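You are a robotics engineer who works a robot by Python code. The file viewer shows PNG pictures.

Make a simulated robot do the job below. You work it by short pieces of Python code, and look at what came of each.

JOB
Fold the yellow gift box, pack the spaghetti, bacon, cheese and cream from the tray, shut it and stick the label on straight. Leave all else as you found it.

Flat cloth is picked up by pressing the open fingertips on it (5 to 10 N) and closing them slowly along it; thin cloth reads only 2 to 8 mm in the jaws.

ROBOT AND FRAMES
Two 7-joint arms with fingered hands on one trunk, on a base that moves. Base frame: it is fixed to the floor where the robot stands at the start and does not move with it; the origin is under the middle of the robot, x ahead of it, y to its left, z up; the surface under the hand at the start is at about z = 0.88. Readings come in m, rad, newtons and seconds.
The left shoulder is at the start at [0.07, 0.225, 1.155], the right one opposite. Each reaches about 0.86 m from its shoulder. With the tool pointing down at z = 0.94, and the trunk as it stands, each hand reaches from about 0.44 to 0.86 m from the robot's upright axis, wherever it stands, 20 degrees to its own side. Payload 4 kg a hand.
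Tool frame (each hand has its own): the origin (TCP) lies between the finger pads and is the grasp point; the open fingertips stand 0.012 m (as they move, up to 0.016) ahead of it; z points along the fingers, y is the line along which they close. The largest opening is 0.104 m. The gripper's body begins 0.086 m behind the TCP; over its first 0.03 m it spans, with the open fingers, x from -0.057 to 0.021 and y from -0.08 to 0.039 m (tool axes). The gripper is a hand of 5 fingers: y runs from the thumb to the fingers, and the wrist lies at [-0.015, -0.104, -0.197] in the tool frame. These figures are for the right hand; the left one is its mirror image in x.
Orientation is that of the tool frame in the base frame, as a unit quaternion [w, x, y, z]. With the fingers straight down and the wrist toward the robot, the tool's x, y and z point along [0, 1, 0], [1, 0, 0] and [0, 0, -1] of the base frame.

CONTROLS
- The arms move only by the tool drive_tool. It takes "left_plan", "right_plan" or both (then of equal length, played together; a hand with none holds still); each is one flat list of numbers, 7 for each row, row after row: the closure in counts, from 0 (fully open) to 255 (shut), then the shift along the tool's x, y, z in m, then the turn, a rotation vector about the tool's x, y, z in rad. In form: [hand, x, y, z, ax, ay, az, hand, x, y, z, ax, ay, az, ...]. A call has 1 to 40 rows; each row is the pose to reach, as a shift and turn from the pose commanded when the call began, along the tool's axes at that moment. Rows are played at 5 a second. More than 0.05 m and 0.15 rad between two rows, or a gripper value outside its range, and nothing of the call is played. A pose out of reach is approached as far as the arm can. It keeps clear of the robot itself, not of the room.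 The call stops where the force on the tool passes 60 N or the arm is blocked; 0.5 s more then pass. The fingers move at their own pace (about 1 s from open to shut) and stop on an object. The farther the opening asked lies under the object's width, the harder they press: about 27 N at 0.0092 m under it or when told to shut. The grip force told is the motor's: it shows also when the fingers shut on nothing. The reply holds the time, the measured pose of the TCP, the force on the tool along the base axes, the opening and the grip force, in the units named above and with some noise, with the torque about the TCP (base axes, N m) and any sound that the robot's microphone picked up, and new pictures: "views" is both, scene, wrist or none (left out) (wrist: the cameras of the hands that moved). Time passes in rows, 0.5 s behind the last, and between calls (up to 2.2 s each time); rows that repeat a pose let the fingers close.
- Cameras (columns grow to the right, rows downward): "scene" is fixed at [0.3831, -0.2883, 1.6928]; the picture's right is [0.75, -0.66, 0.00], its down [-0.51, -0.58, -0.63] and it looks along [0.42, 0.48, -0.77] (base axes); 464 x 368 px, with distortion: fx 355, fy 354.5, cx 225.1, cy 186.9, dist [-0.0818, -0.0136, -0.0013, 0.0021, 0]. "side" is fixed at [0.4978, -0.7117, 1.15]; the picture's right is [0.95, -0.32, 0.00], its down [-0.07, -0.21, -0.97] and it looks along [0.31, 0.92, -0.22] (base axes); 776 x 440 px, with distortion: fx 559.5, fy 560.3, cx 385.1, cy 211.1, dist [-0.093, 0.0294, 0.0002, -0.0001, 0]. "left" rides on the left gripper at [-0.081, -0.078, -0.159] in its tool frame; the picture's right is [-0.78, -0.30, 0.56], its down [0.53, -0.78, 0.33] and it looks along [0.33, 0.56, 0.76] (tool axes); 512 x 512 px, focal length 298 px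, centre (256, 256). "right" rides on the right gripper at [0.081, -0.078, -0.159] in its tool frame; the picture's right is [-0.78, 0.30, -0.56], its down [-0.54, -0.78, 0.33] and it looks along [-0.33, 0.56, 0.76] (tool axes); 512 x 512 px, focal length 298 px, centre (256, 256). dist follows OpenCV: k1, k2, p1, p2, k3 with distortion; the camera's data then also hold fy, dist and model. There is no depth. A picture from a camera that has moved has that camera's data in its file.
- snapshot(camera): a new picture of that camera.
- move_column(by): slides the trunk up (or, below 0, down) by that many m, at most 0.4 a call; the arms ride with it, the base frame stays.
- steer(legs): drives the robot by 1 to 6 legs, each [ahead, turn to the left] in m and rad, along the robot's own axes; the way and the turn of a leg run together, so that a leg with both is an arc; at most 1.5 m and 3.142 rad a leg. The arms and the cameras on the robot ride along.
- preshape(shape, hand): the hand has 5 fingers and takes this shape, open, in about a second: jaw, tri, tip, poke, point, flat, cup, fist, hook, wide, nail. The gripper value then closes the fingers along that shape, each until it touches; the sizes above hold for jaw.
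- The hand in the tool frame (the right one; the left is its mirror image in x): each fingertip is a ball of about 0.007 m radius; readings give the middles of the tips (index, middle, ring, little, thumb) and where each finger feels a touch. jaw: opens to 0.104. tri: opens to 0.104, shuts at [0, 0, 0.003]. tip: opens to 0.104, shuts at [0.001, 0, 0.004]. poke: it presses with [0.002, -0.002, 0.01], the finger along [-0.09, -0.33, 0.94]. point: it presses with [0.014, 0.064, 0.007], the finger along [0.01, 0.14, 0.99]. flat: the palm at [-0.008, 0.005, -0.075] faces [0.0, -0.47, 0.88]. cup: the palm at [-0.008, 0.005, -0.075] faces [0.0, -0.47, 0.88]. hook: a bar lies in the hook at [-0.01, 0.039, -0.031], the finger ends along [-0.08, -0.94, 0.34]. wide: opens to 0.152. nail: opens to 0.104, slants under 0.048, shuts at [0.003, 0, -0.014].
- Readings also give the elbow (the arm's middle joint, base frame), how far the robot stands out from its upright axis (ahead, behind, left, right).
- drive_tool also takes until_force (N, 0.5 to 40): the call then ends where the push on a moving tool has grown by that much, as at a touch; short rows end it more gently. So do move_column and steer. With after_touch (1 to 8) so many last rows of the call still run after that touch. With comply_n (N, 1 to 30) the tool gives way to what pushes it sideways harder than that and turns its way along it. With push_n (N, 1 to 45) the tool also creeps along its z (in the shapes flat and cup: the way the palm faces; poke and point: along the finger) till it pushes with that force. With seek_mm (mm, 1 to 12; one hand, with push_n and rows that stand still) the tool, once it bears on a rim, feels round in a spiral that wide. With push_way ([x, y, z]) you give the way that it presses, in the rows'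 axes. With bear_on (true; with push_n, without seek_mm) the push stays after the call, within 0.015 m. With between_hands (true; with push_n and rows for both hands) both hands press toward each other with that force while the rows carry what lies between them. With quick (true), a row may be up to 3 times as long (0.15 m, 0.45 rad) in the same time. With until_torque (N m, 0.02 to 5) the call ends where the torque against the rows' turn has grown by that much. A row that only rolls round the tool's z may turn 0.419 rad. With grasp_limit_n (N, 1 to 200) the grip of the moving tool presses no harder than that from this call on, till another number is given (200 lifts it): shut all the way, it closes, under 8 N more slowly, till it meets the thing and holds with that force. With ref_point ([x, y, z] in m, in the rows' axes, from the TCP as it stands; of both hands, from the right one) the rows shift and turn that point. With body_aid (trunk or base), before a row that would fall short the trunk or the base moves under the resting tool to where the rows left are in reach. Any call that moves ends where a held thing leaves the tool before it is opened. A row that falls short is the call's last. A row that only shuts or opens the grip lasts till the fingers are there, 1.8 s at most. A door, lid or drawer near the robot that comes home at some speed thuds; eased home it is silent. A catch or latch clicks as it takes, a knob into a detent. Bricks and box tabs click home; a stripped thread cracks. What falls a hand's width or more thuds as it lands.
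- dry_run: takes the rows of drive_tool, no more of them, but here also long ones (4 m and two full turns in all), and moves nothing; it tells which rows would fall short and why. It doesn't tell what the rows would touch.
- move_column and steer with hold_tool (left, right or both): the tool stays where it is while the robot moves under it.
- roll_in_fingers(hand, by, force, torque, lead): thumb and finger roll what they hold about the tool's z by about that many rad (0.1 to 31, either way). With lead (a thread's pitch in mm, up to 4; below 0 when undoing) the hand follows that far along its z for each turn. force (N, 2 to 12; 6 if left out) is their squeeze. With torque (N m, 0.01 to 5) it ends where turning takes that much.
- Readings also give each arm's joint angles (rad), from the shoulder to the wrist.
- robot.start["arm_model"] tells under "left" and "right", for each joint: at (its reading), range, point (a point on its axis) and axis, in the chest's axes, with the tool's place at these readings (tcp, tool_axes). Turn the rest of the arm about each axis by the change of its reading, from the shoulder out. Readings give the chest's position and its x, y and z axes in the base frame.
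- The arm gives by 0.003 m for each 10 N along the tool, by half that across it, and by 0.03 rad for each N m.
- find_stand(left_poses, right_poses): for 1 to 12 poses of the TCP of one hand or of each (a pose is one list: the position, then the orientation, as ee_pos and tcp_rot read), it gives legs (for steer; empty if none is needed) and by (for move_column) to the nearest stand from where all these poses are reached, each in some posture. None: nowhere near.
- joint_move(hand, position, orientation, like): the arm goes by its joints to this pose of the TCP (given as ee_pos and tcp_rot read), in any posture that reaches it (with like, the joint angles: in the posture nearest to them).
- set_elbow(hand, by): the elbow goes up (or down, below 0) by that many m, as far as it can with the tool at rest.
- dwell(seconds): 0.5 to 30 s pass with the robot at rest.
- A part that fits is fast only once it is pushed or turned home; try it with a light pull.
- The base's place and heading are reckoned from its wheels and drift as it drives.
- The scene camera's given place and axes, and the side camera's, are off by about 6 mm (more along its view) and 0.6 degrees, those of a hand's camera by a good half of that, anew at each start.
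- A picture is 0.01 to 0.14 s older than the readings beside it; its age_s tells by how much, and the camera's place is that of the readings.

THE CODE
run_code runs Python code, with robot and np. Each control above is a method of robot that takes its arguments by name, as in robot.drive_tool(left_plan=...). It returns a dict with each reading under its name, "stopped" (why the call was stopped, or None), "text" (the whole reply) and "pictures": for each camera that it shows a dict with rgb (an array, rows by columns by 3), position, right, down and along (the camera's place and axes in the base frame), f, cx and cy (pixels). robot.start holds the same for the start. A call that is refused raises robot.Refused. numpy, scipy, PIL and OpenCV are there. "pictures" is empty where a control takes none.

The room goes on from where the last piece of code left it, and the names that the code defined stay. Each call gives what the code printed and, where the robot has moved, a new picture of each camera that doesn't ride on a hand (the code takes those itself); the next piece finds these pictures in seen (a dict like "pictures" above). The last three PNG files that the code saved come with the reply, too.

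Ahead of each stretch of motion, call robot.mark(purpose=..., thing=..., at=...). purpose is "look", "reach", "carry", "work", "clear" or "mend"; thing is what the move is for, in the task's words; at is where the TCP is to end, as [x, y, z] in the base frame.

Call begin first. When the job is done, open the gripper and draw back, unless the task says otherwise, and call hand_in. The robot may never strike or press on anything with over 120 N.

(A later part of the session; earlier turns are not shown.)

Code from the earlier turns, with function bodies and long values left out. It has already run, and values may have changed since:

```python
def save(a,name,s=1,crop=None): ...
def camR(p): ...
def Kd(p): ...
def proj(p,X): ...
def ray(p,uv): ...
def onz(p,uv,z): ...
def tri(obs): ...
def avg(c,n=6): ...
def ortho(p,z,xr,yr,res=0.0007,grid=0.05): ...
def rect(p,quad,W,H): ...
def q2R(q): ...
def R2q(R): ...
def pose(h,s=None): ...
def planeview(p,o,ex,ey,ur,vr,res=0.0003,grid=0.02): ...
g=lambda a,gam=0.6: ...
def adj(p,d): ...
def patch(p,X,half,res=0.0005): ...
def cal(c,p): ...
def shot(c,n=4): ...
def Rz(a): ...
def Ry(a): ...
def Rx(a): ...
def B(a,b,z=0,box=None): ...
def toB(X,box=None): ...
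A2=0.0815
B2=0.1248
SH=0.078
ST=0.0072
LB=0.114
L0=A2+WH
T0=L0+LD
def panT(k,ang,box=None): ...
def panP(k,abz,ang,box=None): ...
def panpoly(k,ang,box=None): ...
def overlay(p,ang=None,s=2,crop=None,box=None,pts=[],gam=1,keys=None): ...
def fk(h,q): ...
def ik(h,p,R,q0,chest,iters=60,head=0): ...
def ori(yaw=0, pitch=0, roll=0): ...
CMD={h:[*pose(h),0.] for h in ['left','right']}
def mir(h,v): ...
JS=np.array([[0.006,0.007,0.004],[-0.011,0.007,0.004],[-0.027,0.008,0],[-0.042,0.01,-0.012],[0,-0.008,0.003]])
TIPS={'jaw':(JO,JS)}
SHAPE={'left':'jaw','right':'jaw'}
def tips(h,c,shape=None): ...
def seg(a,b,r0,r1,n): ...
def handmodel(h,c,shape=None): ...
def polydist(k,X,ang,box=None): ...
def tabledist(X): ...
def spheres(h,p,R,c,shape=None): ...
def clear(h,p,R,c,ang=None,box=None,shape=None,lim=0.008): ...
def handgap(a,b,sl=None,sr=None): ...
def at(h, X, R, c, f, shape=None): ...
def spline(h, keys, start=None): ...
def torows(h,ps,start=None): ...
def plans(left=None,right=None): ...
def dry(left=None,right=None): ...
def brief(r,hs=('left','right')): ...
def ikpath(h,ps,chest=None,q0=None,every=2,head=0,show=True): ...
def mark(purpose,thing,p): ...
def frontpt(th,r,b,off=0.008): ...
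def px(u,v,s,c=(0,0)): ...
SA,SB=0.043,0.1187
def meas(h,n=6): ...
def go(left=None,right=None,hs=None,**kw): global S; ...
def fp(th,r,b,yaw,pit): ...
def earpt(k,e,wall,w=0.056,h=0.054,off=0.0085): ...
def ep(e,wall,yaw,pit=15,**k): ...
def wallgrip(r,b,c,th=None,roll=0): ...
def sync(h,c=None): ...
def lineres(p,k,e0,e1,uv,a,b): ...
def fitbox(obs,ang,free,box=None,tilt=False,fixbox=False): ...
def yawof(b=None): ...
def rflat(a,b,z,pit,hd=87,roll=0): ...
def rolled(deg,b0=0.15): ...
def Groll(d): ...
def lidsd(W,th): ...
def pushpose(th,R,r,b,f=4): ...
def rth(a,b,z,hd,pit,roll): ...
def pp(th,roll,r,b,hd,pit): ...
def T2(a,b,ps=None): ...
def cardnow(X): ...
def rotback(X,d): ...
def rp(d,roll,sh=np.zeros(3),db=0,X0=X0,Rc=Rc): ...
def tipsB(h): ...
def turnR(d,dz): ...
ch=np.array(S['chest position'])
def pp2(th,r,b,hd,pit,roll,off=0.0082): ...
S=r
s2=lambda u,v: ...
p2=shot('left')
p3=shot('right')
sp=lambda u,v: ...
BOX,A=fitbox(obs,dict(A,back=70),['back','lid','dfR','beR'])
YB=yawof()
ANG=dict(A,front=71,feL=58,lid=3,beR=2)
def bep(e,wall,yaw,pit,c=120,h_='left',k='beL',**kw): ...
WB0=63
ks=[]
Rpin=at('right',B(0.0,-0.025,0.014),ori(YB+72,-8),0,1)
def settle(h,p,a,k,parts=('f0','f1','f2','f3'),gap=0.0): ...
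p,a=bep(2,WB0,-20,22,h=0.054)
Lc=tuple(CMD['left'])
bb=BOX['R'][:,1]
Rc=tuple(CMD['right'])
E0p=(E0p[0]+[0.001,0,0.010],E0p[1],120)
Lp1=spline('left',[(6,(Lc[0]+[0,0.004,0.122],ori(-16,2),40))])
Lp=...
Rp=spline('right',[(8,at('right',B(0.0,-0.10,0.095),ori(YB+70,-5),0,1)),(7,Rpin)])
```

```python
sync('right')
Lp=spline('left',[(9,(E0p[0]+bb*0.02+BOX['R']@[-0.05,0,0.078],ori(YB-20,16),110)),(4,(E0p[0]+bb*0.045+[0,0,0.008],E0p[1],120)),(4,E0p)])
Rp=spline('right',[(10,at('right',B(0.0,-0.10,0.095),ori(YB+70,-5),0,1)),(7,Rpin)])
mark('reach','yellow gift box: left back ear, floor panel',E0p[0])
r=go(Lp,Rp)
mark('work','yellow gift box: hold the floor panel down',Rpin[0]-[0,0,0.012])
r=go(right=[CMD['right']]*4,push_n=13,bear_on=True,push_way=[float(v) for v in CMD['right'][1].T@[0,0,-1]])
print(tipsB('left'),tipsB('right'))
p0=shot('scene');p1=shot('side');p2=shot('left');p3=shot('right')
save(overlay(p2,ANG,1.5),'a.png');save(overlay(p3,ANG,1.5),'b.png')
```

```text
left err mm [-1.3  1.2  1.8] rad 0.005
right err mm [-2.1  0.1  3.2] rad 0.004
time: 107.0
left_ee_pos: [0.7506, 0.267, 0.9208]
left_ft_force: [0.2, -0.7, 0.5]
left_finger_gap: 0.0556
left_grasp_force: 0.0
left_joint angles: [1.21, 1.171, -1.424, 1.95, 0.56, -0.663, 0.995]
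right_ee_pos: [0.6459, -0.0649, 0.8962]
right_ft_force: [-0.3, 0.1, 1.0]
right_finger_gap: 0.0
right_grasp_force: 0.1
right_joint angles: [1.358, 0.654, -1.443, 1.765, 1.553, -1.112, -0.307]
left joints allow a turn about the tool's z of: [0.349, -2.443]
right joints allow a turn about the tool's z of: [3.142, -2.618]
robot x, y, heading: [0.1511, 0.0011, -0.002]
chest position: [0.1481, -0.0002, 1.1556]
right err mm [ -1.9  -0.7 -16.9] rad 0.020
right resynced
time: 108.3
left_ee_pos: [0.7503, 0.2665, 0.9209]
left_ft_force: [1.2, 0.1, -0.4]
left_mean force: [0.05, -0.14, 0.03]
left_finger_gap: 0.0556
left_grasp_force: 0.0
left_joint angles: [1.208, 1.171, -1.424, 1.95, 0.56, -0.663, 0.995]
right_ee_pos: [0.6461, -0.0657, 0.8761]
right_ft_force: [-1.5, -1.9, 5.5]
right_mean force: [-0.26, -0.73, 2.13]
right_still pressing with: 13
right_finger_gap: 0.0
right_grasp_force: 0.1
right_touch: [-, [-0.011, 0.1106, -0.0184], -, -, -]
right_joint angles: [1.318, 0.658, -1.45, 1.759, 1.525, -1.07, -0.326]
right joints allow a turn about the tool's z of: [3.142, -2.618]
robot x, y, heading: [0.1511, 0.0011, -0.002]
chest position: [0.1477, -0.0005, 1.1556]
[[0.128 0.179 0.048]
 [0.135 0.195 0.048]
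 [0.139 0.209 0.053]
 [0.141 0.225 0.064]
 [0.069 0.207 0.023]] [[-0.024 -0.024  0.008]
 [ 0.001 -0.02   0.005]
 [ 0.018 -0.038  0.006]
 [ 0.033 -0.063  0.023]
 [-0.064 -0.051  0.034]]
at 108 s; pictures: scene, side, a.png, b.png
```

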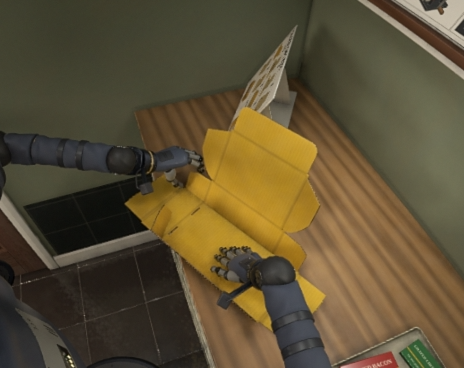

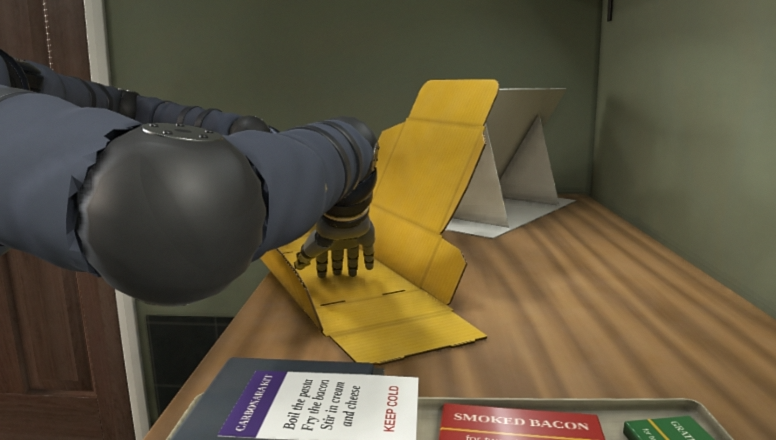

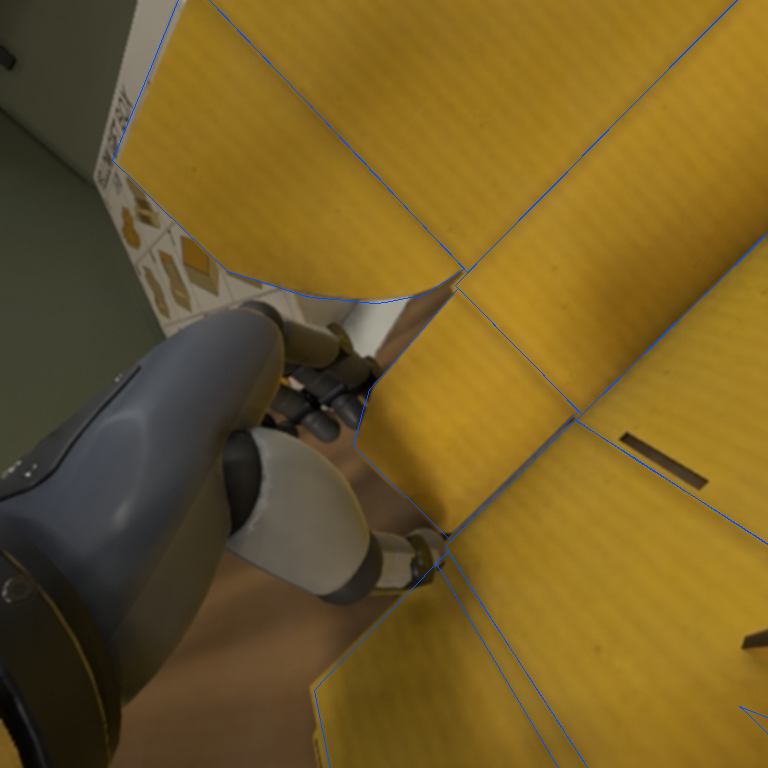

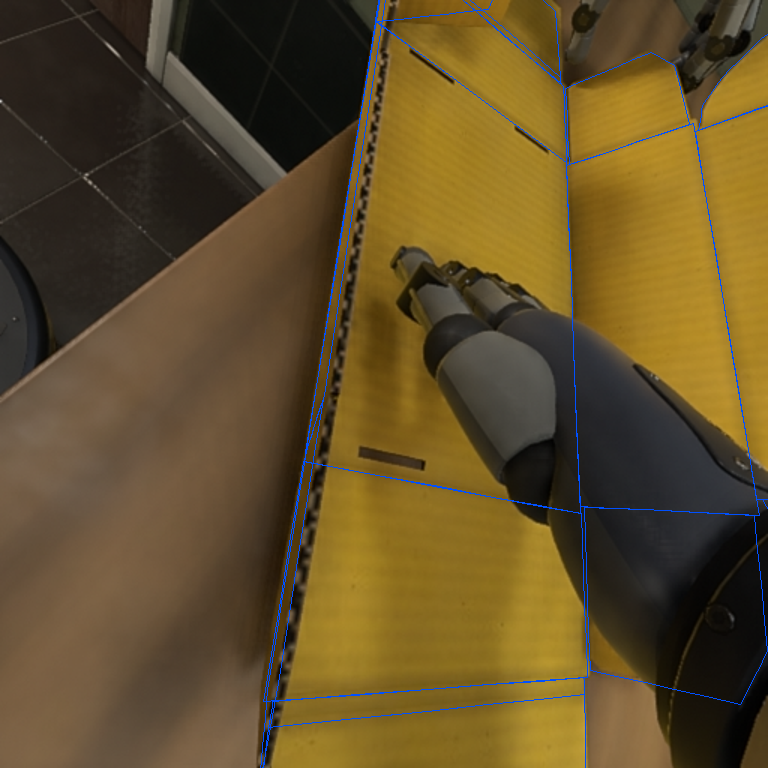

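```python
ANG['front']=76; ANG['feL']=65
ks=[]
for n,e,wall,yaw,pit in [(4,25,WB0+8,-22,20),(2,55,WB0+8,-25,18),(2,82,WB0+3,-28,15),(2,108,WB0-2,-30,12),(4,142,WB0-5,-32,10)]:
    p,a=bep(e,wall,yaw,pit,h=0.054,w=0.054); p=settle('left',p,a,'beL'); ks.append((n,p)); print(clear('left',*p,ang=a,lim=0.012))
Lp=spline('left',ks)
mark('work','yellow gift box: fold the left back ear in',Lp[-1][0])
r=go(Lp+[Lp[-1]]*2)
p2=shot('left');p3=shot('right')
save(overlay(p2,a,1.5),'a.png');save(overlay(p3,a,2.5,(200,0,512,200)),'b.png')
```

```text
['beL-f0 0']
['beL-f0 -0']
['beL-f0 -0']
['beL-f0 0']
['beL-f0 0']
left err mm [0.3 1.  0.9] rad 0.008
time: 112.5
left_ee_pos: [0.7131, 0.1735, 0.9471]
left_ft_force: [-0.8, 0.3, 0.8]
left_mean force: [-0.16, 0.4, 0.16]
left_finger_gap: 0.0567
left_grasp_force: 0.0
left_touch: [[-0.011, 0.0422, 0.005], -, -, -, -]
left_joint angles: [1.384, 1.002, -1.447, 2.0, 0.953, -0.913, 0.728]
right_ee_pos: [0.6467, -0.0623, 0.8762]
right_ft_force: [0.9, -2.8, 11.7]
right_mean force: [0.71, -3.46, 13.25]
right_still pressing with: 13
right_finger_gap: 0.0
right_grasp_force: 0.0
right_touch: [-, [-0.0113, 0.1058, -0.0163], -, -, -]
right_joint angles: [1.3, 0.67, -1.44, 1.765, 1.52, -1.037, -0.333]
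left joints allow a turn about the tool's z of: [3.316, -2.443]
robot x, y, heading: [0.1511, 0.0011, -0.002]
chest position: [0.1471, -0.0003, 1.155]
at 112 s; pictures: scene, side, a.png, b.png
```

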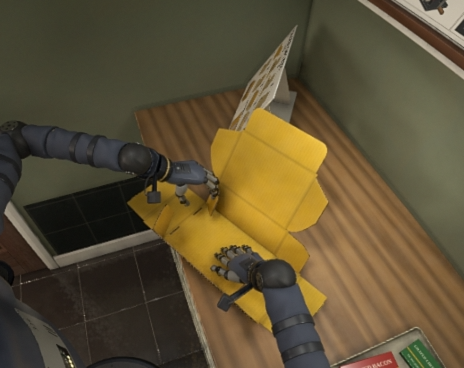

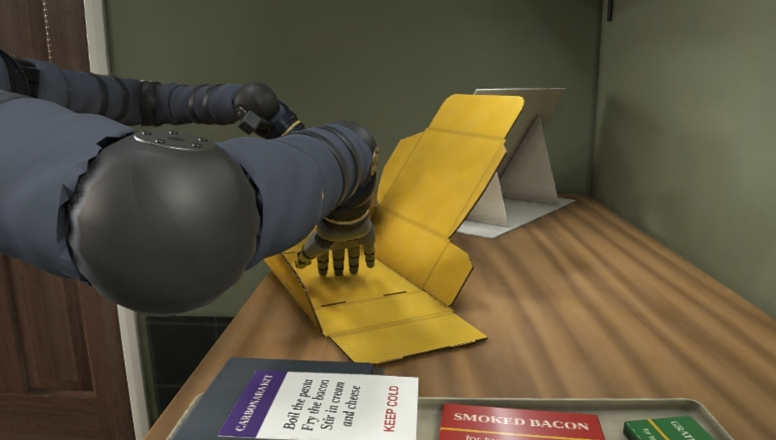

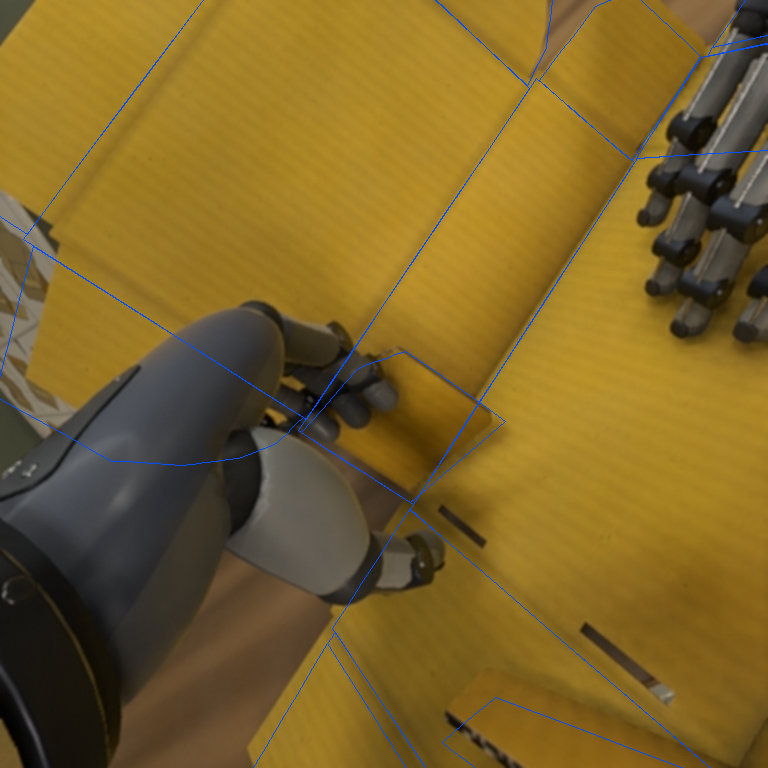

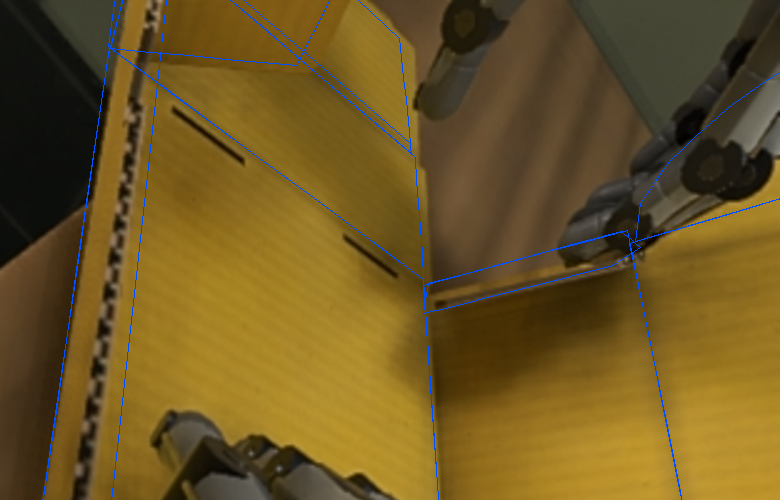

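```python
ANG.update(back=58,beL=68,feL=66,front=76)
def lf(a,b,z,hd,pit,c=0,f=1,roll=0): return at('left',B(a,b,z),ori(YB+hd,pit,roll),c,f)
p1_,a1=bep(100,60,-30,12,h=0.062,w=0.054)
ks=[(3,p1_),(3,lf(0.06,0.18,0.105,-34,16,100)),(6,lf(0.0,0.30,0.075,-48,38,30)),(6,lf(-0.025,0.325,-0.025,-58,55)),(4,lf(-0.018,0.265,-0.036,-60,56))]
Lp=spline('left',ks); print(torows('left',Lp)[1])
for i,p in enumerate(Lp):
    if i>2: print(i,clear('left',*p,lim=0.01))
q=ikpath('left',Lp,every=4)
def sidept(al,be,d=0.056,a=-0.015,s=1,off=0.0082):
    n='L' if s>0 else 'R'; A_=dict(ANG); A_.update({'out'+n:al,'str'+n:be/2,'in'+n:be/2})
    return panP('in'+n,[a,s*(B2+SH+ST+d),-off],A_),A_
def sp_(al,be,hd,pit,c=0,d=0.056,a=-0.015,h='left',parts=('f0','f1','f2','f3')):
    s=1 if h=='left' else -1
    X,A_=sidept(al,be,d,a,s); p=at(h,X,ori(YB+hd,pit),c,1); return settle(h,p,A_,'in'+('L' if s>0 else 'R'),parts),A_
spec=[(3,(4,0,-60,56)),(3,(24,3,-64,54)),(3,(48,5,-70,48)),(3,(72,6,-76,40)),(3,(93,10,-80,32)),(3,(98,32,-82,27)),(3,(95,55,-84,25))]
arc=[]
for n,s in spec:
    p,A_=sp_(*s); A_.update(feL=90,beL=90) if s[0]>60 else None
    q,e,an,pts=ik('left',p[0],p[1],q,ch); arc.append((n,p))
    print(s[:2],np.round(toB(p[0]+p[1]@tips('left',0)[1]),3),clear('left',*p,ang=A_,lim=0.008),np.round(q,2),'%.0f'%(e*1000),handgap(p,CMD['right'])[0])
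dry(Lp+spline('left',arc[:5],start=Lp[-1]))
```

```text
[0.03122006 0.08756653]
3 ['beL-f1 -4']
4 ['beL-f0 3']
5 []
6 []
7 []
8 []
9 []
10 []
11 []
12 []
13 []
14 []
15 []
16 []
17 []
18 []
19 []
20 []
21 ['inL-f1 6']
0 [ 1.36  1.03 -1.42  2.02  0.95 -0.91  0.73] e0 a0 elb [0.4  0.5  1.12]
4 [ 1.35  1.26 -1.37  2.12  1.07 -0.79  0.58] e0 a0 elb [0.33 0.53 1.13]
8 [ 1.21  1.65 -1.44  2.1   1.91 -0.29 -0.47] e0 a0 elb [0.21 0.56 1.16]
12 [ 2.23  1.91 -2.54  1.84  2.83 -0.66 -1.72] e6 a1 elb [0.15 0.54 1.08]
16 [ 2.21  2.09 -2.54  1.75  2.83 -0.92 -1.89] e82 a9 elb [0.1  0.52 1.05]
20 [ 2.15  2.06 -2.54  1.86  2.83 -0.83 -1.9 ] e109 a13 elb [0.11 0.52 1.06]
21 [ 2.14  2.04 -2.54  1.89  2.83 -0.79 -1.89] e112 a14 elb [0.11 0.52 1.07]
(4, 0) [-0.015  0.267 -0.015] ['inL-f1 0'] [ 2.17  2.04 -2.54  1.89  2.83 -0.8  -1.87] 102 0.273
(24, 3) [-0.015  0.258  0.049] ['inL-f1 -0'] [ 2.25  1.98 -2.54  1.88  2.83 -0.85 -1.78] 67 0.269
(48, 5) [-0.015  0.225  0.101] ['inL-f0 -0'] [ 2.3   1.81 -2.54  1.9   2.83 -0.83 -1.68] 40 0.253
(72, 6) [-0.015  0.174  0.134] ['inL-f0 -0'] [ 2.33  1.59 -2.54  1.94  2.83 -0.78 -1.57] 25 0.224
(93, 10) [-0.015  0.117  0.142] ['inL-f0 -0'] [ 0.9   1.33 -0.95  1.88  2.48 -0.85 -1.21] 0 0.185
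(98, 32) [-0.015  0.082  0.132] ['inL-f0 -0'] [ 0.93  1.21 -0.91  1.9   2.23 -0.89 -0.98] 0 0.153
(95, 55) [-0.015  0.07   0.119] ['inL-f1 0'] [ 0.91  1.14 -0.89  1.87  2.16 -0.94 -0.95] 0 0.135
left hand would fall short: row 14, 15, 16, 17, 18, 19, 20, 21, 22, 23, 24, 25, 26, 27, 28, 29, 30, 31, 32, 33, 34, 35, 36, 37 (row 14: joint 3, 5 at its end (1 is at the shoulder); short by 0.025 m and 0.07 rad; another posture of the arm reaches the last pose; with body_aid the robot looks for a place from which the rows are in reach)
left fingertips at the last pose, as now bent (base frame): [[0.625, 0.188, 1.012], [0.641, 0.193, 1.012], [0.656, 0.199, 1.016], [0.669, 0.209, 1.027], [0.613, 0.248, 0.976]]
at 112 s; pictures: scene, side
```

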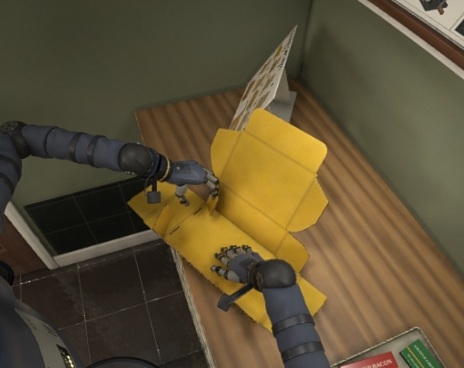

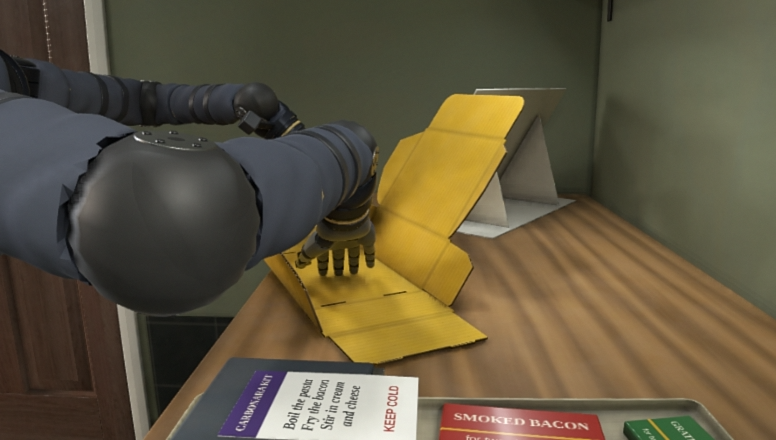

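```python
q0=np.array(S['left_joint angles']); ch=np.array(S['chest position'])
for hd in (-25,-40,-55,-70):
  for pit,roll in [(30,0),(40,0),(50,0),(40,-20),(40,20),(50,-25)]:
    p=lf(-0.025,0.268,-0.034,hd,pit,0,1,roll)
    path=spline('left',[(5,lf(0.0,0.30,0.075,(hd-32)/2,(pit+12)/2,30,1,roll/2)),(5,p)])
    q=q0
    for pp_ in path: q,e,an,pts=ik('left',pp_[0],pp_[1],q,ch,iters=25)
    print(hd,pit,roll,np.round(q,2),'%.0f'%(e*1000),clear('left',*p,lim=0.005))
```

```text
-25 30 0 [ 0.96  1.62 -1.85  2.19 -1.09 -0.5   2.32] 0 ['inL-f1 -9']
-25 40 0 [ 0.67  1.54 -1.69  2.1  -1.42 -0.74  2.58] 0 ['inL-f1 -9']
-25 50 0 [ 0.53  1.44 -1.63  1.97  1.55  0.97 -0.46] 0 ['inL-f1 -5']
-25 40 -20 [ 1.99  2.02 -2.54  2.18  2.83 -0.11 -1.44] 60 ['inL-f0 -9']
-25 40 20 [ 0.62  1.52 -1.66  2.13 -1.3  -0.83  2.11] 0 ['inL-f1 -9']
-25 50 -25 [ 2.01  2.16 -2.54  2.18  2.83 -0.2  -1.73] 81 ['inL-f0 -3']
-40 30 0 [ 1.94  1.82 -2.54  2.07  2.83 -0.17 -1.75] 19 ['inL-f1 -9']
-40 40 0 [ 2.    1.97 -2.54  2.07  2.83 -0.3  -1.82] 52 ['inL-f1 -9']
-40 50 0 [ 2.08  2.13 -2.54  2.05  2.83 -0.45 -1.89] 85 ['inL-f1 -3']
-40 40 -20 [ 2.01  1.96 -2.54  2.03  2.83 -0.39 -1.49] 53 ['inL-f0 -6']
-40 40 20 [ 0.48  1.56 -1.44  1.96  1.28  0.65 -0.5 ] 0 ['inL-f1 -9']
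-40 50 -25 [ 2.07  2.13 -2.54  2.05  2.83 -0.46 -1.46] 85 ['inL-f0 -0']
-55 30 0 [ 1.98  1.73 -2.54  1.89  2.83 -0.5  -1.8 ] 22 ['inL-f1 -9']
-55 40 0 [ 2.03  1.87 -2.54  1.92  2.83 -0.58 -1.85] 54 ['inL-f1 -5']
-55 50 0 [ 2.1   2.01 -2.54  1.93  2.83 -0.68 -1.89] 86 ['inL-f1 1']
-55 40 -20 [ 2.04  1.85 -2.54  1.88  2.83 -0.66 -1.52] 57 ['inL-f0 -2']
-55 40 20 [ 2.04  1.91 -2.54  1.95  2.83 -0.52 -2.19] 55 ['inL-f1 -8']
-55 50 -25 [ 2.09  2.01 -2.54  1.92  2.83 -0.7  -1.47] 85 ['inL-f0 3']
-70 30 0 [ 2.    1.61 -2.54  1.74  2.83 -0.77 -1.86] 33 ['inL-f1 -9']
-70 40 0 [ 2.04  1.74 -2.54  1.79  2.83 -0.82 -1.89] 64 ['inL-f1 -3']
-70 50 0 [ 2.1   1.87 -2.54  1.82  2.83 -0.88 -1.91] 95 ['inL-f1 4']
-70 40 -20 [ 2.04  1.71 -2.54  1.76  2.83 -0.89 -1.56] 68 ['inL-f0 1']
-70 40 20 [ 2.05  1.78 -2.54  1.82  2.83 -0.76 -2.23] 64 ['inL-f1 -4']
-70 50 -25 [ 2.09  1.87 -2.54  1.81  2.83 -0.91 -1.49] 93 []
at 112 s; pictures: none, as the robot has not moved
```

```python
def mkentry(hd,pit,roll=0):
    e=lf(-0.056,0.247,-0.036,hd,pit,0,0,roll)
    ks=[(3,p1_),(3,lf(0.06,0.18,0.11,-30,16,100)),(7,lf(-0.09,0.255,0.085,(hd-25)/2,pit*0.7,30,0)),(5,lf(-0.115,0.262,-0.022,hd,pit,0,0,roll)),(3,e)]
    return spline('left',ks)
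Lp=mkentry(-22,46)
print([clear('left',*p,lim=0.008) for p in Lp[5:]])
spec=[(3,(4,0,-22,46,0,0.04,-0.056)),(3,(24,3,-26,42,0,0.045,-0.054)),(3,(48,5,-42,32,0,0.052,-0.042)),(4,(72,6,-64,27,0,0.056,-0.028)),(4,(93,10,-78,26,0,0.056,-0.018))]
def sp_(al,be,hd,pit,c=0,d=0.056,a=-0.015,h='left',parts=('f0','f1','f2','f3'),f=0):
    s=1 if h=='left' else -1
    X,A_=sidept(al,be,d,a,s); p=at(h,X,ori(YB+hd,pit),c,f); return settle(h,p,A_,'in'+('L' if s>0 else 'R'),parts),A_
arc=[]
for n,s in spec:
    p,A_=sp_(*s); A_.update(feL=90,beL=90) if s[0]>60 else None; arc.append((n,p))
    print(s[:2],np.round(toB(p[0]+p[1]@tips('left',0)[0]),3),clear('left',*p,ang=A_,lim=0.008))
full=Lp+spline('left',arc,start=Lp[-1]); print(len(full),torows('left',full)[1])
q=ikpath('left',full,every=3)
r=robot.dry_run(**plans(full)); print(r['text'])
```

```text
[[], [], [], [], [], [], [], [], [], [], [], [], [], [], [], ['inL-f1 -4']]
(4, 0) [-0.056  0.252 -0.029] ['inL-f1 0']
(24, 3) [-0.054  0.252  0.036] ['inL-f1 0']
(48, 5) [-0.042  0.221  0.099] ['inL-f0 -0']
(72, 6) [-0.028  0.17   0.134] ['inL-f0 0']
(93, 10) [-0.018  0.115  0.141] ['inL-f0 0']
38 [0.0328777  0.12629042]
0 [ 1.36  1.03 -1.42  2.02  0.95 -0.91  0.72] e0 a0 elb [0.4  0.5  1.12]
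3 [ 1.35  1.19 -1.37  2.11  0.99 -0.86  0.68] e0 a0 elb [0.35 0.52 1.13]
6 [ 1.3   1.41 -1.34  2.22  1.02 -0.72  0.63] e0 a0 elb [0.29 0.55 1.14]
9 [ 1.18  1.79 -1.44  2.45  0.61 -0.42  0.94] e0 a0 elb [0.17 0.55 1.18]
12 [ 1.47  2.07 -2.01  2.48 -0.39 -0.15  1.62] e12 a2 elb [0.08 0.52 1.16]
15 [ 2.04  2.54 -2.54  2.36 -1.08  0.23  1.87] e23 a2 elb [-0.01  0.42  1.02]
18 [ 2.08  2.54 -2.54  2.24 -0.81  0.34  1.59] e62 a6 elb [-0.01  0.42  1.01]
21 [ 2.24  2.54 -2.54  2.2  -1.17  0.41  1.97] e82 a7 elb [0.02 0.42 0.98]
24 [ 2.26  2.54 -2.54  2.22 -1.22  0.4   2.03] e66 a5 elb [0.02 0.42 0.97]
27 [ 2.64  2.54 -2.54  2.32 -1.73  0.84  2.45] e21 a12 elb [0.1  0.42 0.92]
30 [ 1.29  1.79 -1.59  2.23 -0.66  0.27  2.01] e0 a0 elb [0.17 0.55 1.17]
33 [ 1.25  1.59 -1.37  2.04 -0.7   0.62  2.07] e0 a0 elb [0.23 0.55 1.15]
36 [ 1.28  1.37 -1.32  1.89 -0.73  0.81  2.06] e0 a0 elb [0.3  0.54 1.14]
37 [ 1.29  1.33 -1.32  1.87 -0.73  0.83  2.05] e0 a0 elb [0.31 0.54 1.13]
left hand would fall short: row 12, 13, 14, 30, 31, 32, 33, 34, 35, 36, 37, 38 (row 12: joint 4 at its end (1 is at the shoulder); short by 0.024 m and 0.052 rad; another posture of the arm reaches the last pose; with body_aid the robot looks for a place from which the rows are in reach)
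left fingertips at the last pose, as now bent (base frame): [[0.637, 0.192, 1.013], [0.653, 0.197, 1.013], [0.668, 0.203, 1.017], [0.681, 0.212, 1.028], [0.623, 0.254, 0.984]]
at 112 s; pictures: scene, side
```

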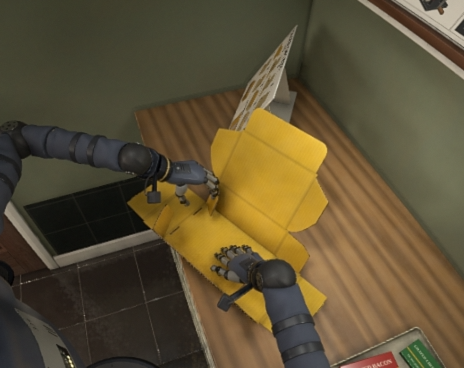

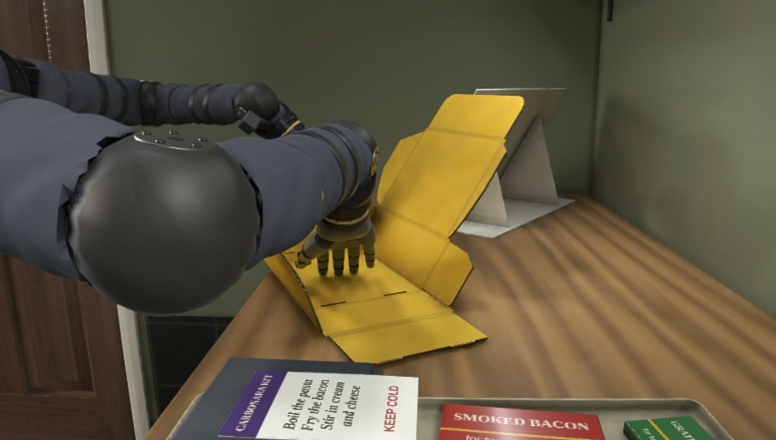

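```python
Lp=spline('left',[(3,p1_),(3,lf(0.06,0.18,0.11,-36,14,100)),(5,lf(0.005,0.265,0.09,-62,14,0))])
print([clear('left',*p,lim=0.006) for p in Lp[3:]])
mark('reach','yellow gift box: left side wall',B(-0.02,0.33,0.0))
r=go(Lp,hs=['left'])
r=robot.preshape(shape='wide',hand='left'); S=r; print(r['left_fingertips'],r['left_finger_gap'],r.get('right_still pressing with'),r['right_ft_force'])
TIPS['wide']=(mir('left',np.array(r['left_fingertips'])),JS); SHAPE['left']='wide'; CMD['left'][2]=0
p0=shot('scene');p2=shot('left');p3=shot('right');p1=shot('side')
save(overlay(p2,ANG,1.5),'a.png');save(overlay(p3,ANG,2.5,(200,0,512,200)),'b.png')
```

```text
[['beL-f1 -3'], [], [], [], [], [], [], []]
left err mm [-1.   1.1  3.1] rad 0.005
time: 115.2
left_ee_pos: [0.6059, 0.3667, 0.9647]
left_ft_force: [-0.2, 0.8, 0.1]
left_finger_gap: 0.1014
left_grasp_force: 0.0
left_joint angles: [1.295, 1.595, -1.375, 1.85, 2.267, -0.878, -1.002]
left joints allow a turn about the tool's z of: [2.618, -3.142]
robot x, y, heading: [0.1511, 0.0011, -0.002]
chest position: [0.1471, -0.0001, 1.155]
[[-0.006, 0.0817, -0.0146], [0.0103, 0.0816, -0.0123], [0.0277, 0.0822, -0.0156], [0.0453, 0.0736, -0.0327], [0.0001, -0.083, -0.0138]] 0.15 13 [-0.1, -2.7, 12.6]
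at 116 s; pictures: scene, side, a.png, b.png
```

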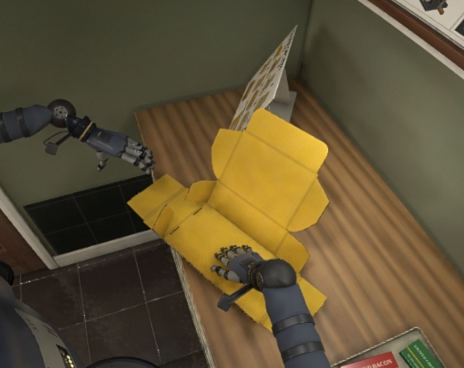

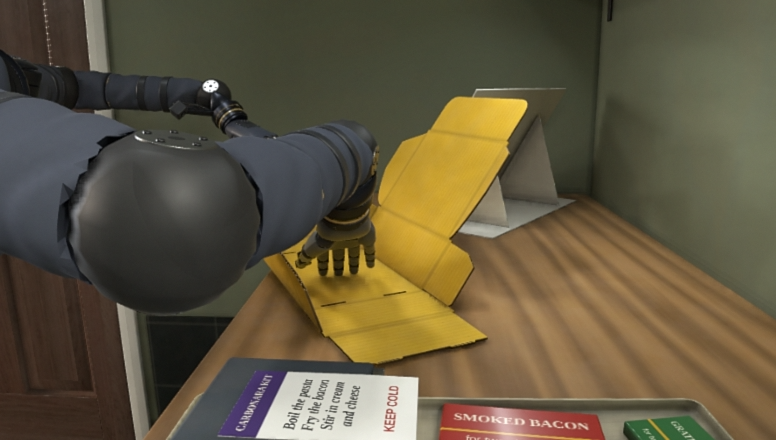

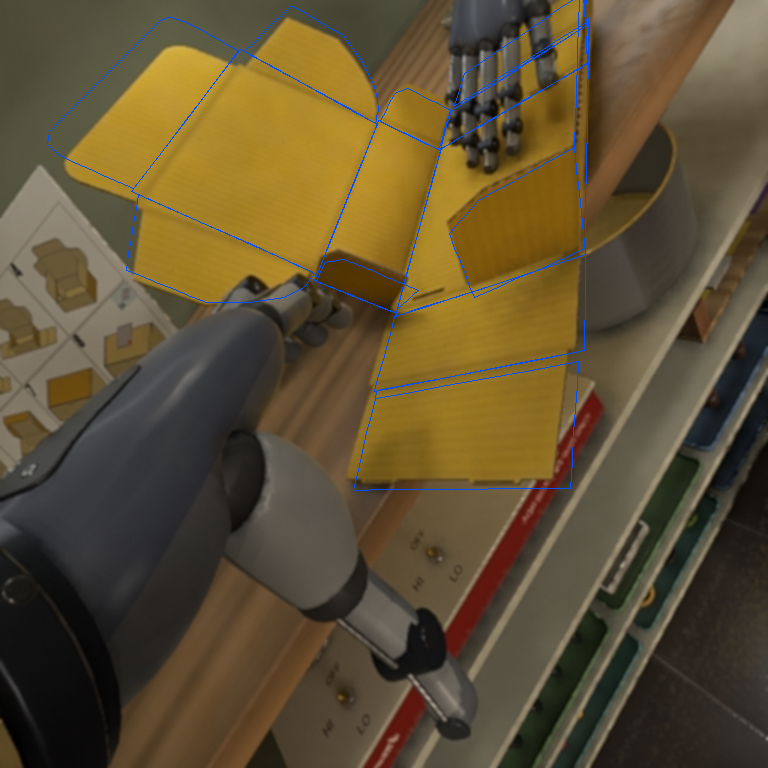

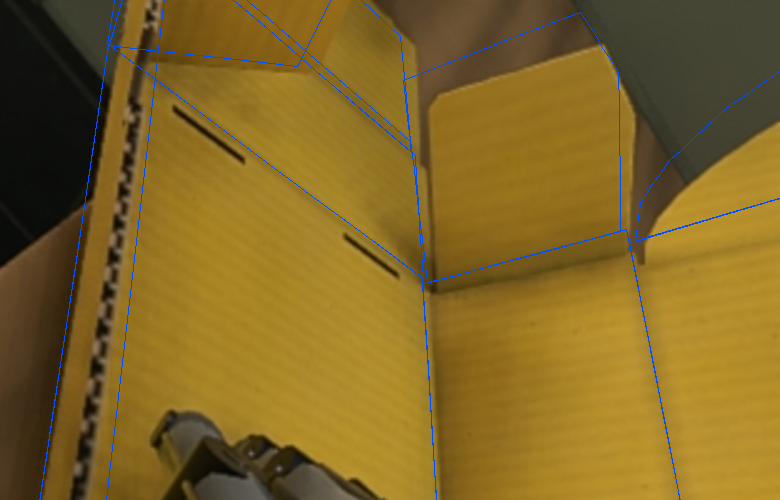

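```python
obs=[(p2,'inL',(0.076,0.286),px(347,477,1.5)),(p2,'inL',(-0.076,0.286),px(553,479,1.5)),(p2,'base',(SA,SB),px(429,294,1.5)),(p2,'feL',(-A2-0.06,0.199,0),px(448,225,1.5)),(p2,'feL',(-A2-0.004,0.199,0),px(470,290,1.5)),(p2,'beL',(A2+0.06,0.199,0),px(337,250,1.5)),(p2,'beL',(A2+0.004,0.199,0),px(408,277,1.5)),(p2,'dfL',(L0+0.128,0.183),px(131,279,1.5)),(p2,'lid',(L0,LB),px(317,277,1.5)),(p2,'lid',(T0,-LB),px(246,63,1.5)),
(p3,'base',(-SA,SB),px(208,135,2.5,(200,0))),(p3,'base',(SA,SB),px(371,256,2.5,(200,0))),(p3,'lid',(L0,LB),px(641,262,2.5,(200,0))),(p3,'beL',(A2+0.06,0.199,0),px(603,45,2.5,(200,0))),(p3,'feL',(-A2-0.004,0.199,0),px(305,72,2.5,(200,0))),
(p1,'inR',(-0.076,-0.286),(355,363)),(p1,'inR',(0.076,-0.286),(487,337))]
BOX,ANG=fitbox(obs,ANG,['back','lid','feL','beL','front','outL']); YB=yawof()
def tryentry(hd,pit,hd2=-80,pit2=14):
    ks=[(5,lf(-0.02,0.33,0.02,hd,pit)),(3,lf(-0.02,0.315,-0.022,hd,pit)),(4,lf(-0.018,0.265,-0.032,hd,pit))]
    Lp=spline('left',ks)
    spec=[(3,(4,0,hd,pit,0,0.056,-0.02)),(3,(24,3,hd,pit,0,0.056,-0.02)),(3,(48,5,(2*hd+hd2)/3,pit,0,0.056,-0.02)),(3,(72,6,(hd+2*hd2)/3,(pit+pit2)/2,0,0.056,-0.018)),(3,(93,10,hd2,pit2,0,0.056,-0.015))]
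    arc=[(n,sp_(*s,f=1)[0]) for n,s in spec]
    return Lp,arc
for hd,pit in [(-62,16),(-62,8),(-75,8)]:
    Lp,arc=tryentry(hd,pit,-80,8); print(hd,pit,[clear('left',*p,lim=0.006) for p in Lp[-6:]])
    full=Lp+spline('left',arc,start=Lp[-1]); print(robot.dry_run(**plans(full))['text'].split('\n')[0])
    q=np.array(S['left_joint angles'])
    for p in full[::3]: q,e,an,pts=ik('left',p[0],p[1],q,ch,iters=20); print(np.round(q[4:6],2),end=' ')
    print()
```

```text
o [0.6759, 0.0566, 0.882] zyx [5.48, 0.0, 0.0] {'back': 54.0, 'lid': 1.2, 'feL': 67.3, 'beL': 72.2, 'front': 74.1, 'outL': 1.6} res [-2.1, 2.0, 0.0, 1.0, 0.4, 1.0, -1.0, 1.5, -1.0, -0.2, 0.2, -0.2, 1.1, 0.1, 1.8, -0.9, -0.3, -2.8, -1.5, 0.2, -1.0, -1.7, -0.6, -0.7, -3.0, 2.1, 1.3, -2.3, 2.4, -0.6, 2.3, 6.3, 0.7, 2.9]
-62 16 [[], [], [], [], ['inL-f1 -4'], ['inL-f0 -8']]
every row is in reach
[ 2.33 -0.87] [ 2.58 -0.88] [ 2.7  -0.81] [ 2.68 -0.7 ] [ 2.63 -0.64] [ 2.62 -0.65] [ 2.46 -0.76] [ 2.31 -0.93] [ 2.11 -1.1 ] 
-62 8 [[], [], [], ['inL-f0 3'], ['inL-f1 -8'], ['inL-f1 -9']]
every row is in reach
[ 2.29 -0.89] [ 2.35 -0.92] [ 2.41 -0.82] [ 2.35 -0.72] [ 2.29 -0.67] [ 2.29 -0.68] [ 2.21 -0.86] [ 2.15 -1.04] [ 2.08 -1.13] 
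-75 8 [[], [], [], [], ['inL-f1 -7'], ['inL-f1 -9']]
every row is in reach
[ 2.31 -0.93] [ 2.38 -1.15] [ 2.41 -1.09] [ 2.37 -0.99] [ 2.32 -0.94] [ 2.31 -0.96] [ 2.26 -1.09] [ 2.17 -1.17] [ 2.08 -1.19]
at 116 s; pictures: scene, side
```

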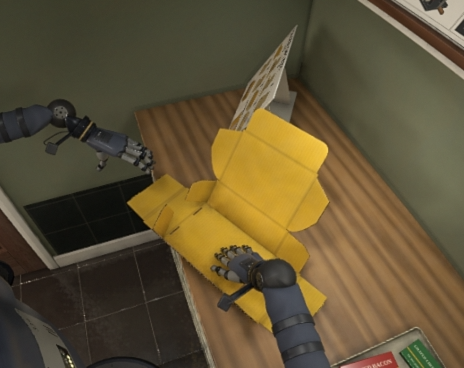

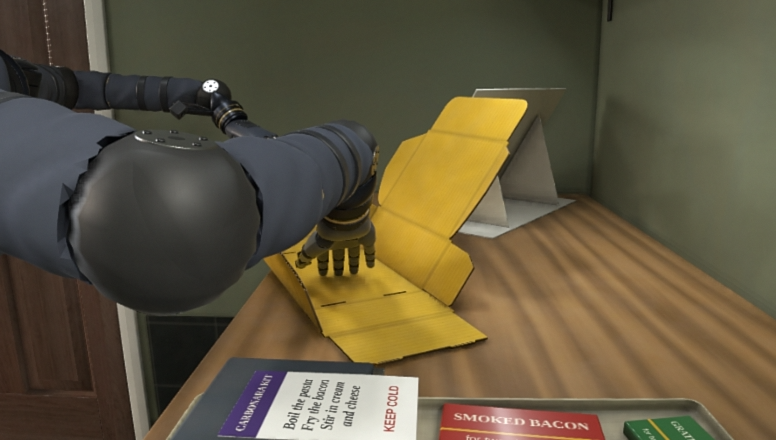

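```python
hd,pit=-68,16
Lp=spline('left',[(5,lf(-0.02,0.33,0.02,hd,pit)),(3,lf(-0.02,0.313,-0.026,hd,pit)),(3,lf(-0.018,0.267,-0.037,hd,pit))])
print([clear('left',*p,lim=0.008) for p in Lp])
spec=[(3,(5,0,hd,pit,0,0.056,-0.018)),(3,(26,3,hd,pit,0,0.056,-0.018)),(3,(50,5,-74,15,0,0.056,-0.016)),(4,(75,6,-80,12,0,0.056,-0.014))]
arc=[(n,sp_(*s,f=1)[0]) for n,s in spec]
mark('reach','yellow gift box: under the left side wall',Lp[-1][0])
r=go(Lp,hs=['left'])
Lp=spline('left',arc)
mark('work','yellow gift box: raise the left side wall',Lp[-1][0])
r=go(Lp+[Lp[-1]])
print(tipsB('left'))
p0=shot('scene');p2=shot('left');p3=shot('right');p1=shot('side')
A_=dict(ANG,outL=75,strL=3,inL=3,feL=85,beL=85)
save(overlay(p2,A_,1.5),'a.png');save(overlay(p3,A_,2.5,(200,0,512,200)),'b.png');save(overlay(p0,A_,4,(120,100,340,330)),'c.png')
```

```text
[[], [], [], [], [], [], [], [], [], ['inL-f1 4'], ['inL-f1 -7']]
left err mm [1.6 0.4 3.1] rad 0.006
time: 118.8
left_ee_pos: [0.5903, 0.3829, 0.8138]
left_ft_force: [0.1, 0.6, -0.1]
left_finger_gap: 0.1519
left_grasp_force: 0.1
left_touch: [-, [0.009, 0.0734, -0.0688], -, -, -]
left_joint angles: [1.07, 1.463, -1.604, 1.606, 2.641, -0.77, -1.696]
left joints allow a turn about the tool's z of: [2.269, -0.524]
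robot x, y, heading: [0.1511, 0.0011, -0.002]
chest position: [0.1474, 0.0, 1.1586]
left err mm [-0.7 -1.7  0.5] rad 0.007
time: 122.1
left_ee_pos: [0.6149, 0.2903, 0.9895]
left_ft_force: [-0.1, 0.6, -0.5]
left_finger_gap: 0.1518
left_grasp_force: 0.1
left_touch: [[-0.0102, 0.088, -0.0091], -, -, -, -]
left_joint angles: [1.463, 1.37, -1.435, 1.806, 2.257, -1.087, -1.03]
right_ee_pos: [0.6469, -0.0622, 0.8763]
right_ft_force: [0.2, -1.7, 12.7]
right_still pressing with: 13
right_finger_gap: 0.0
right_grasp_force: 0.1
right_touch: [-, [-0.011, 0.1062, -0.0162], -, -, -]
right_joint angles: [1.299, 0.668, -1.442, 1.761, 1.52, -1.037, -0.337]
left joints allow a turn about the tool's z of: [2.443, -3.316]
robot x, y, heading: [0.1511, 0.0011, -0.002]
chest position: [0.1466, -0.0004, 1.1573]
[[-0.031  0.161  0.138]
 [-0.014  0.163  0.138]
 [ 0.002  0.165  0.141]
 [ 0.019  0.179  0.161]
 [-0.054  0.322  0.105]]
at 122 s; pictures: scene, side, a.png, b.png, c.png
```

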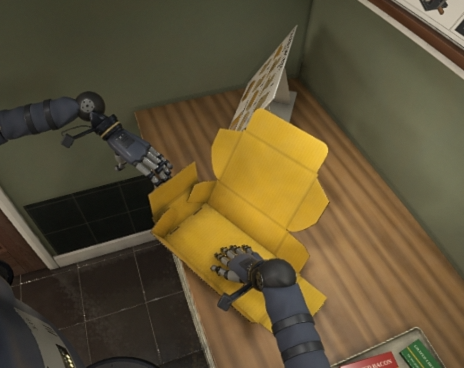

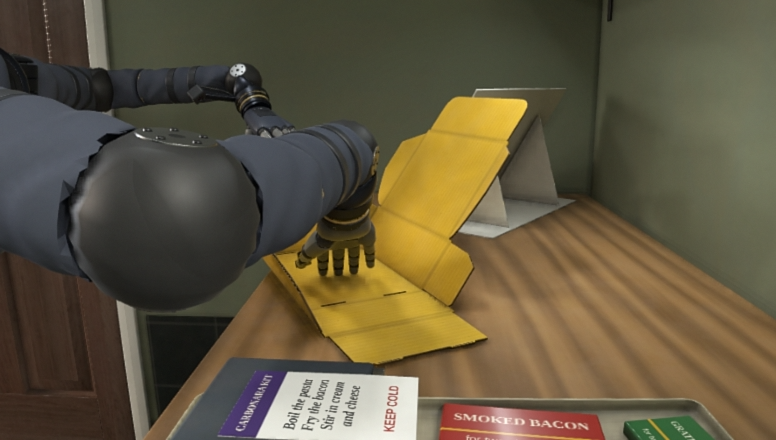

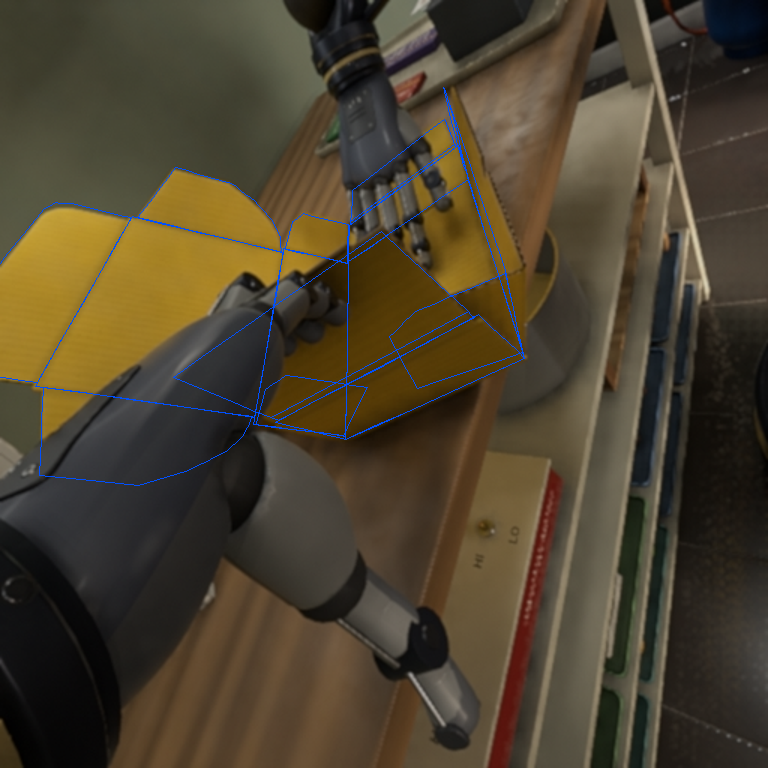

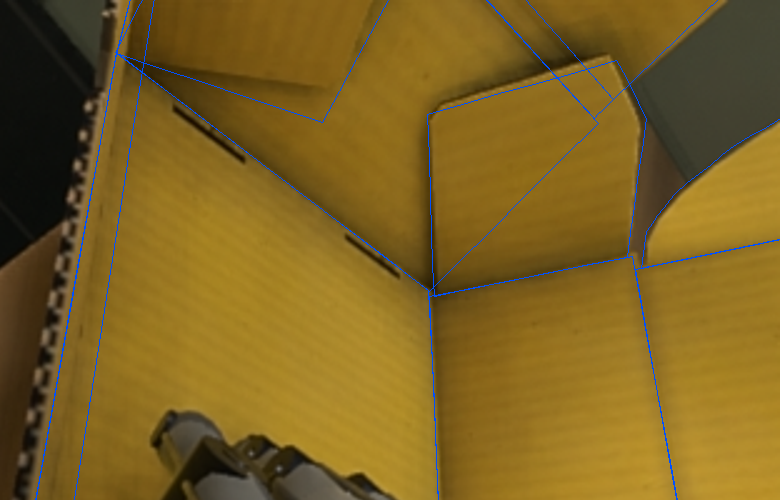

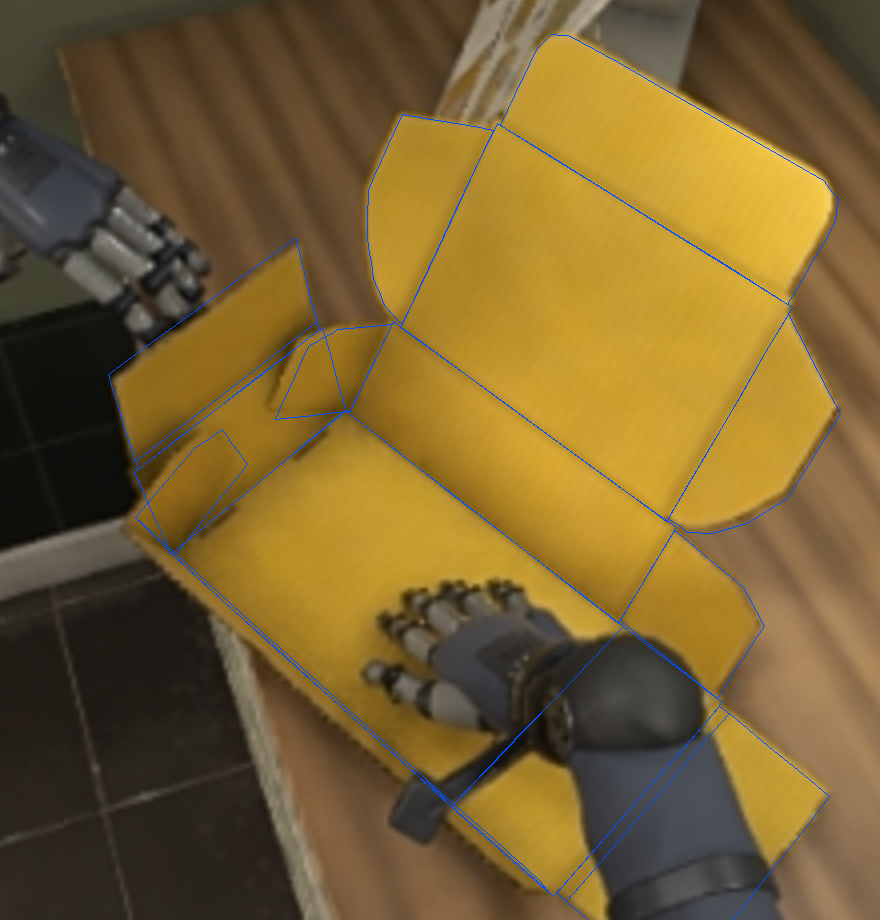

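```python
Lp=spline('left',[(3,lf(-0.012,0.118,0.142,-83,10)),(4,lf(-0.010,0.072,0.130,-85,8))])
print(handgap(Lp[-1],CMD['right']))
mark('work','yellow gift box: roll the left side over the ears',Lp[-1][0])
r=go(Lp+[Lp[-1]]*2)
print(tipsB('left'))
p0=shot('scene');p2=shot('left');p3=shot('right');p1=shot('side')
A_=dict(ANG,outL=105,strL=10,inL=10,feL=110,beL=110,front=62)
save(overlay(p2,A_,2,(100,50,450,350)),'a.png');save(overlay(p3,A_,2.5,(200,0,512,200)),'b.png');save(overlay(p0,A_,4,(120,140,280,300)),'c.png')
```

```text
(np.float64(0.143), 'f0', 'f0')
left err mm [0.1 0.2 1.8] rad 0.002
time: 124.4
left_ee_pos: [0.6347, 0.2034, 0.9903]
left_ft_force: [1.0, 0.6, 1.5]
left_mean force: [0.06, 1.84, 1.65]
left_finger_gap: 0.1518
left_grasp_force: 0.0
left_touch: [-, [0.0066, 0.087, -0.0058], -, -, -]
left_joint angles: [1.527, 1.136, -1.475, 1.834, 2.112, -1.044, -0.824]
right_ee_pos: [0.6466, -0.0623, 0.8762]
right_ft_force: [1.5, -1.9, 13.3]
right_mean force: [0.87, -2.06, 13.08]
right_still pressing with: 13
right_finger_gap: 0.0
right_grasp_force: 0.1
right_touch: [-, [-0.0106, 0.1071, -0.0153], -, -, -]
right_joint angles: [1.299, 0.67, -1.44, 1.765, 1.52, -1.035, -0.335]
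left joints allow a turn about the tool's z of: [2.618, -3.316]
robot x, y, heading: [0.1511, 0.0011, -0.002]
chest position: [0.1472, -0.0001, 1.1558]
[[-0.027  0.07   0.134]
 [-0.009  0.071  0.133]
 [ 0.007  0.071  0.137]
 [ 0.025  0.082  0.157]
 [-0.035  0.235  0.112]]
at 124 s; pictures: scene, side, a.png, b.png, c.png
```

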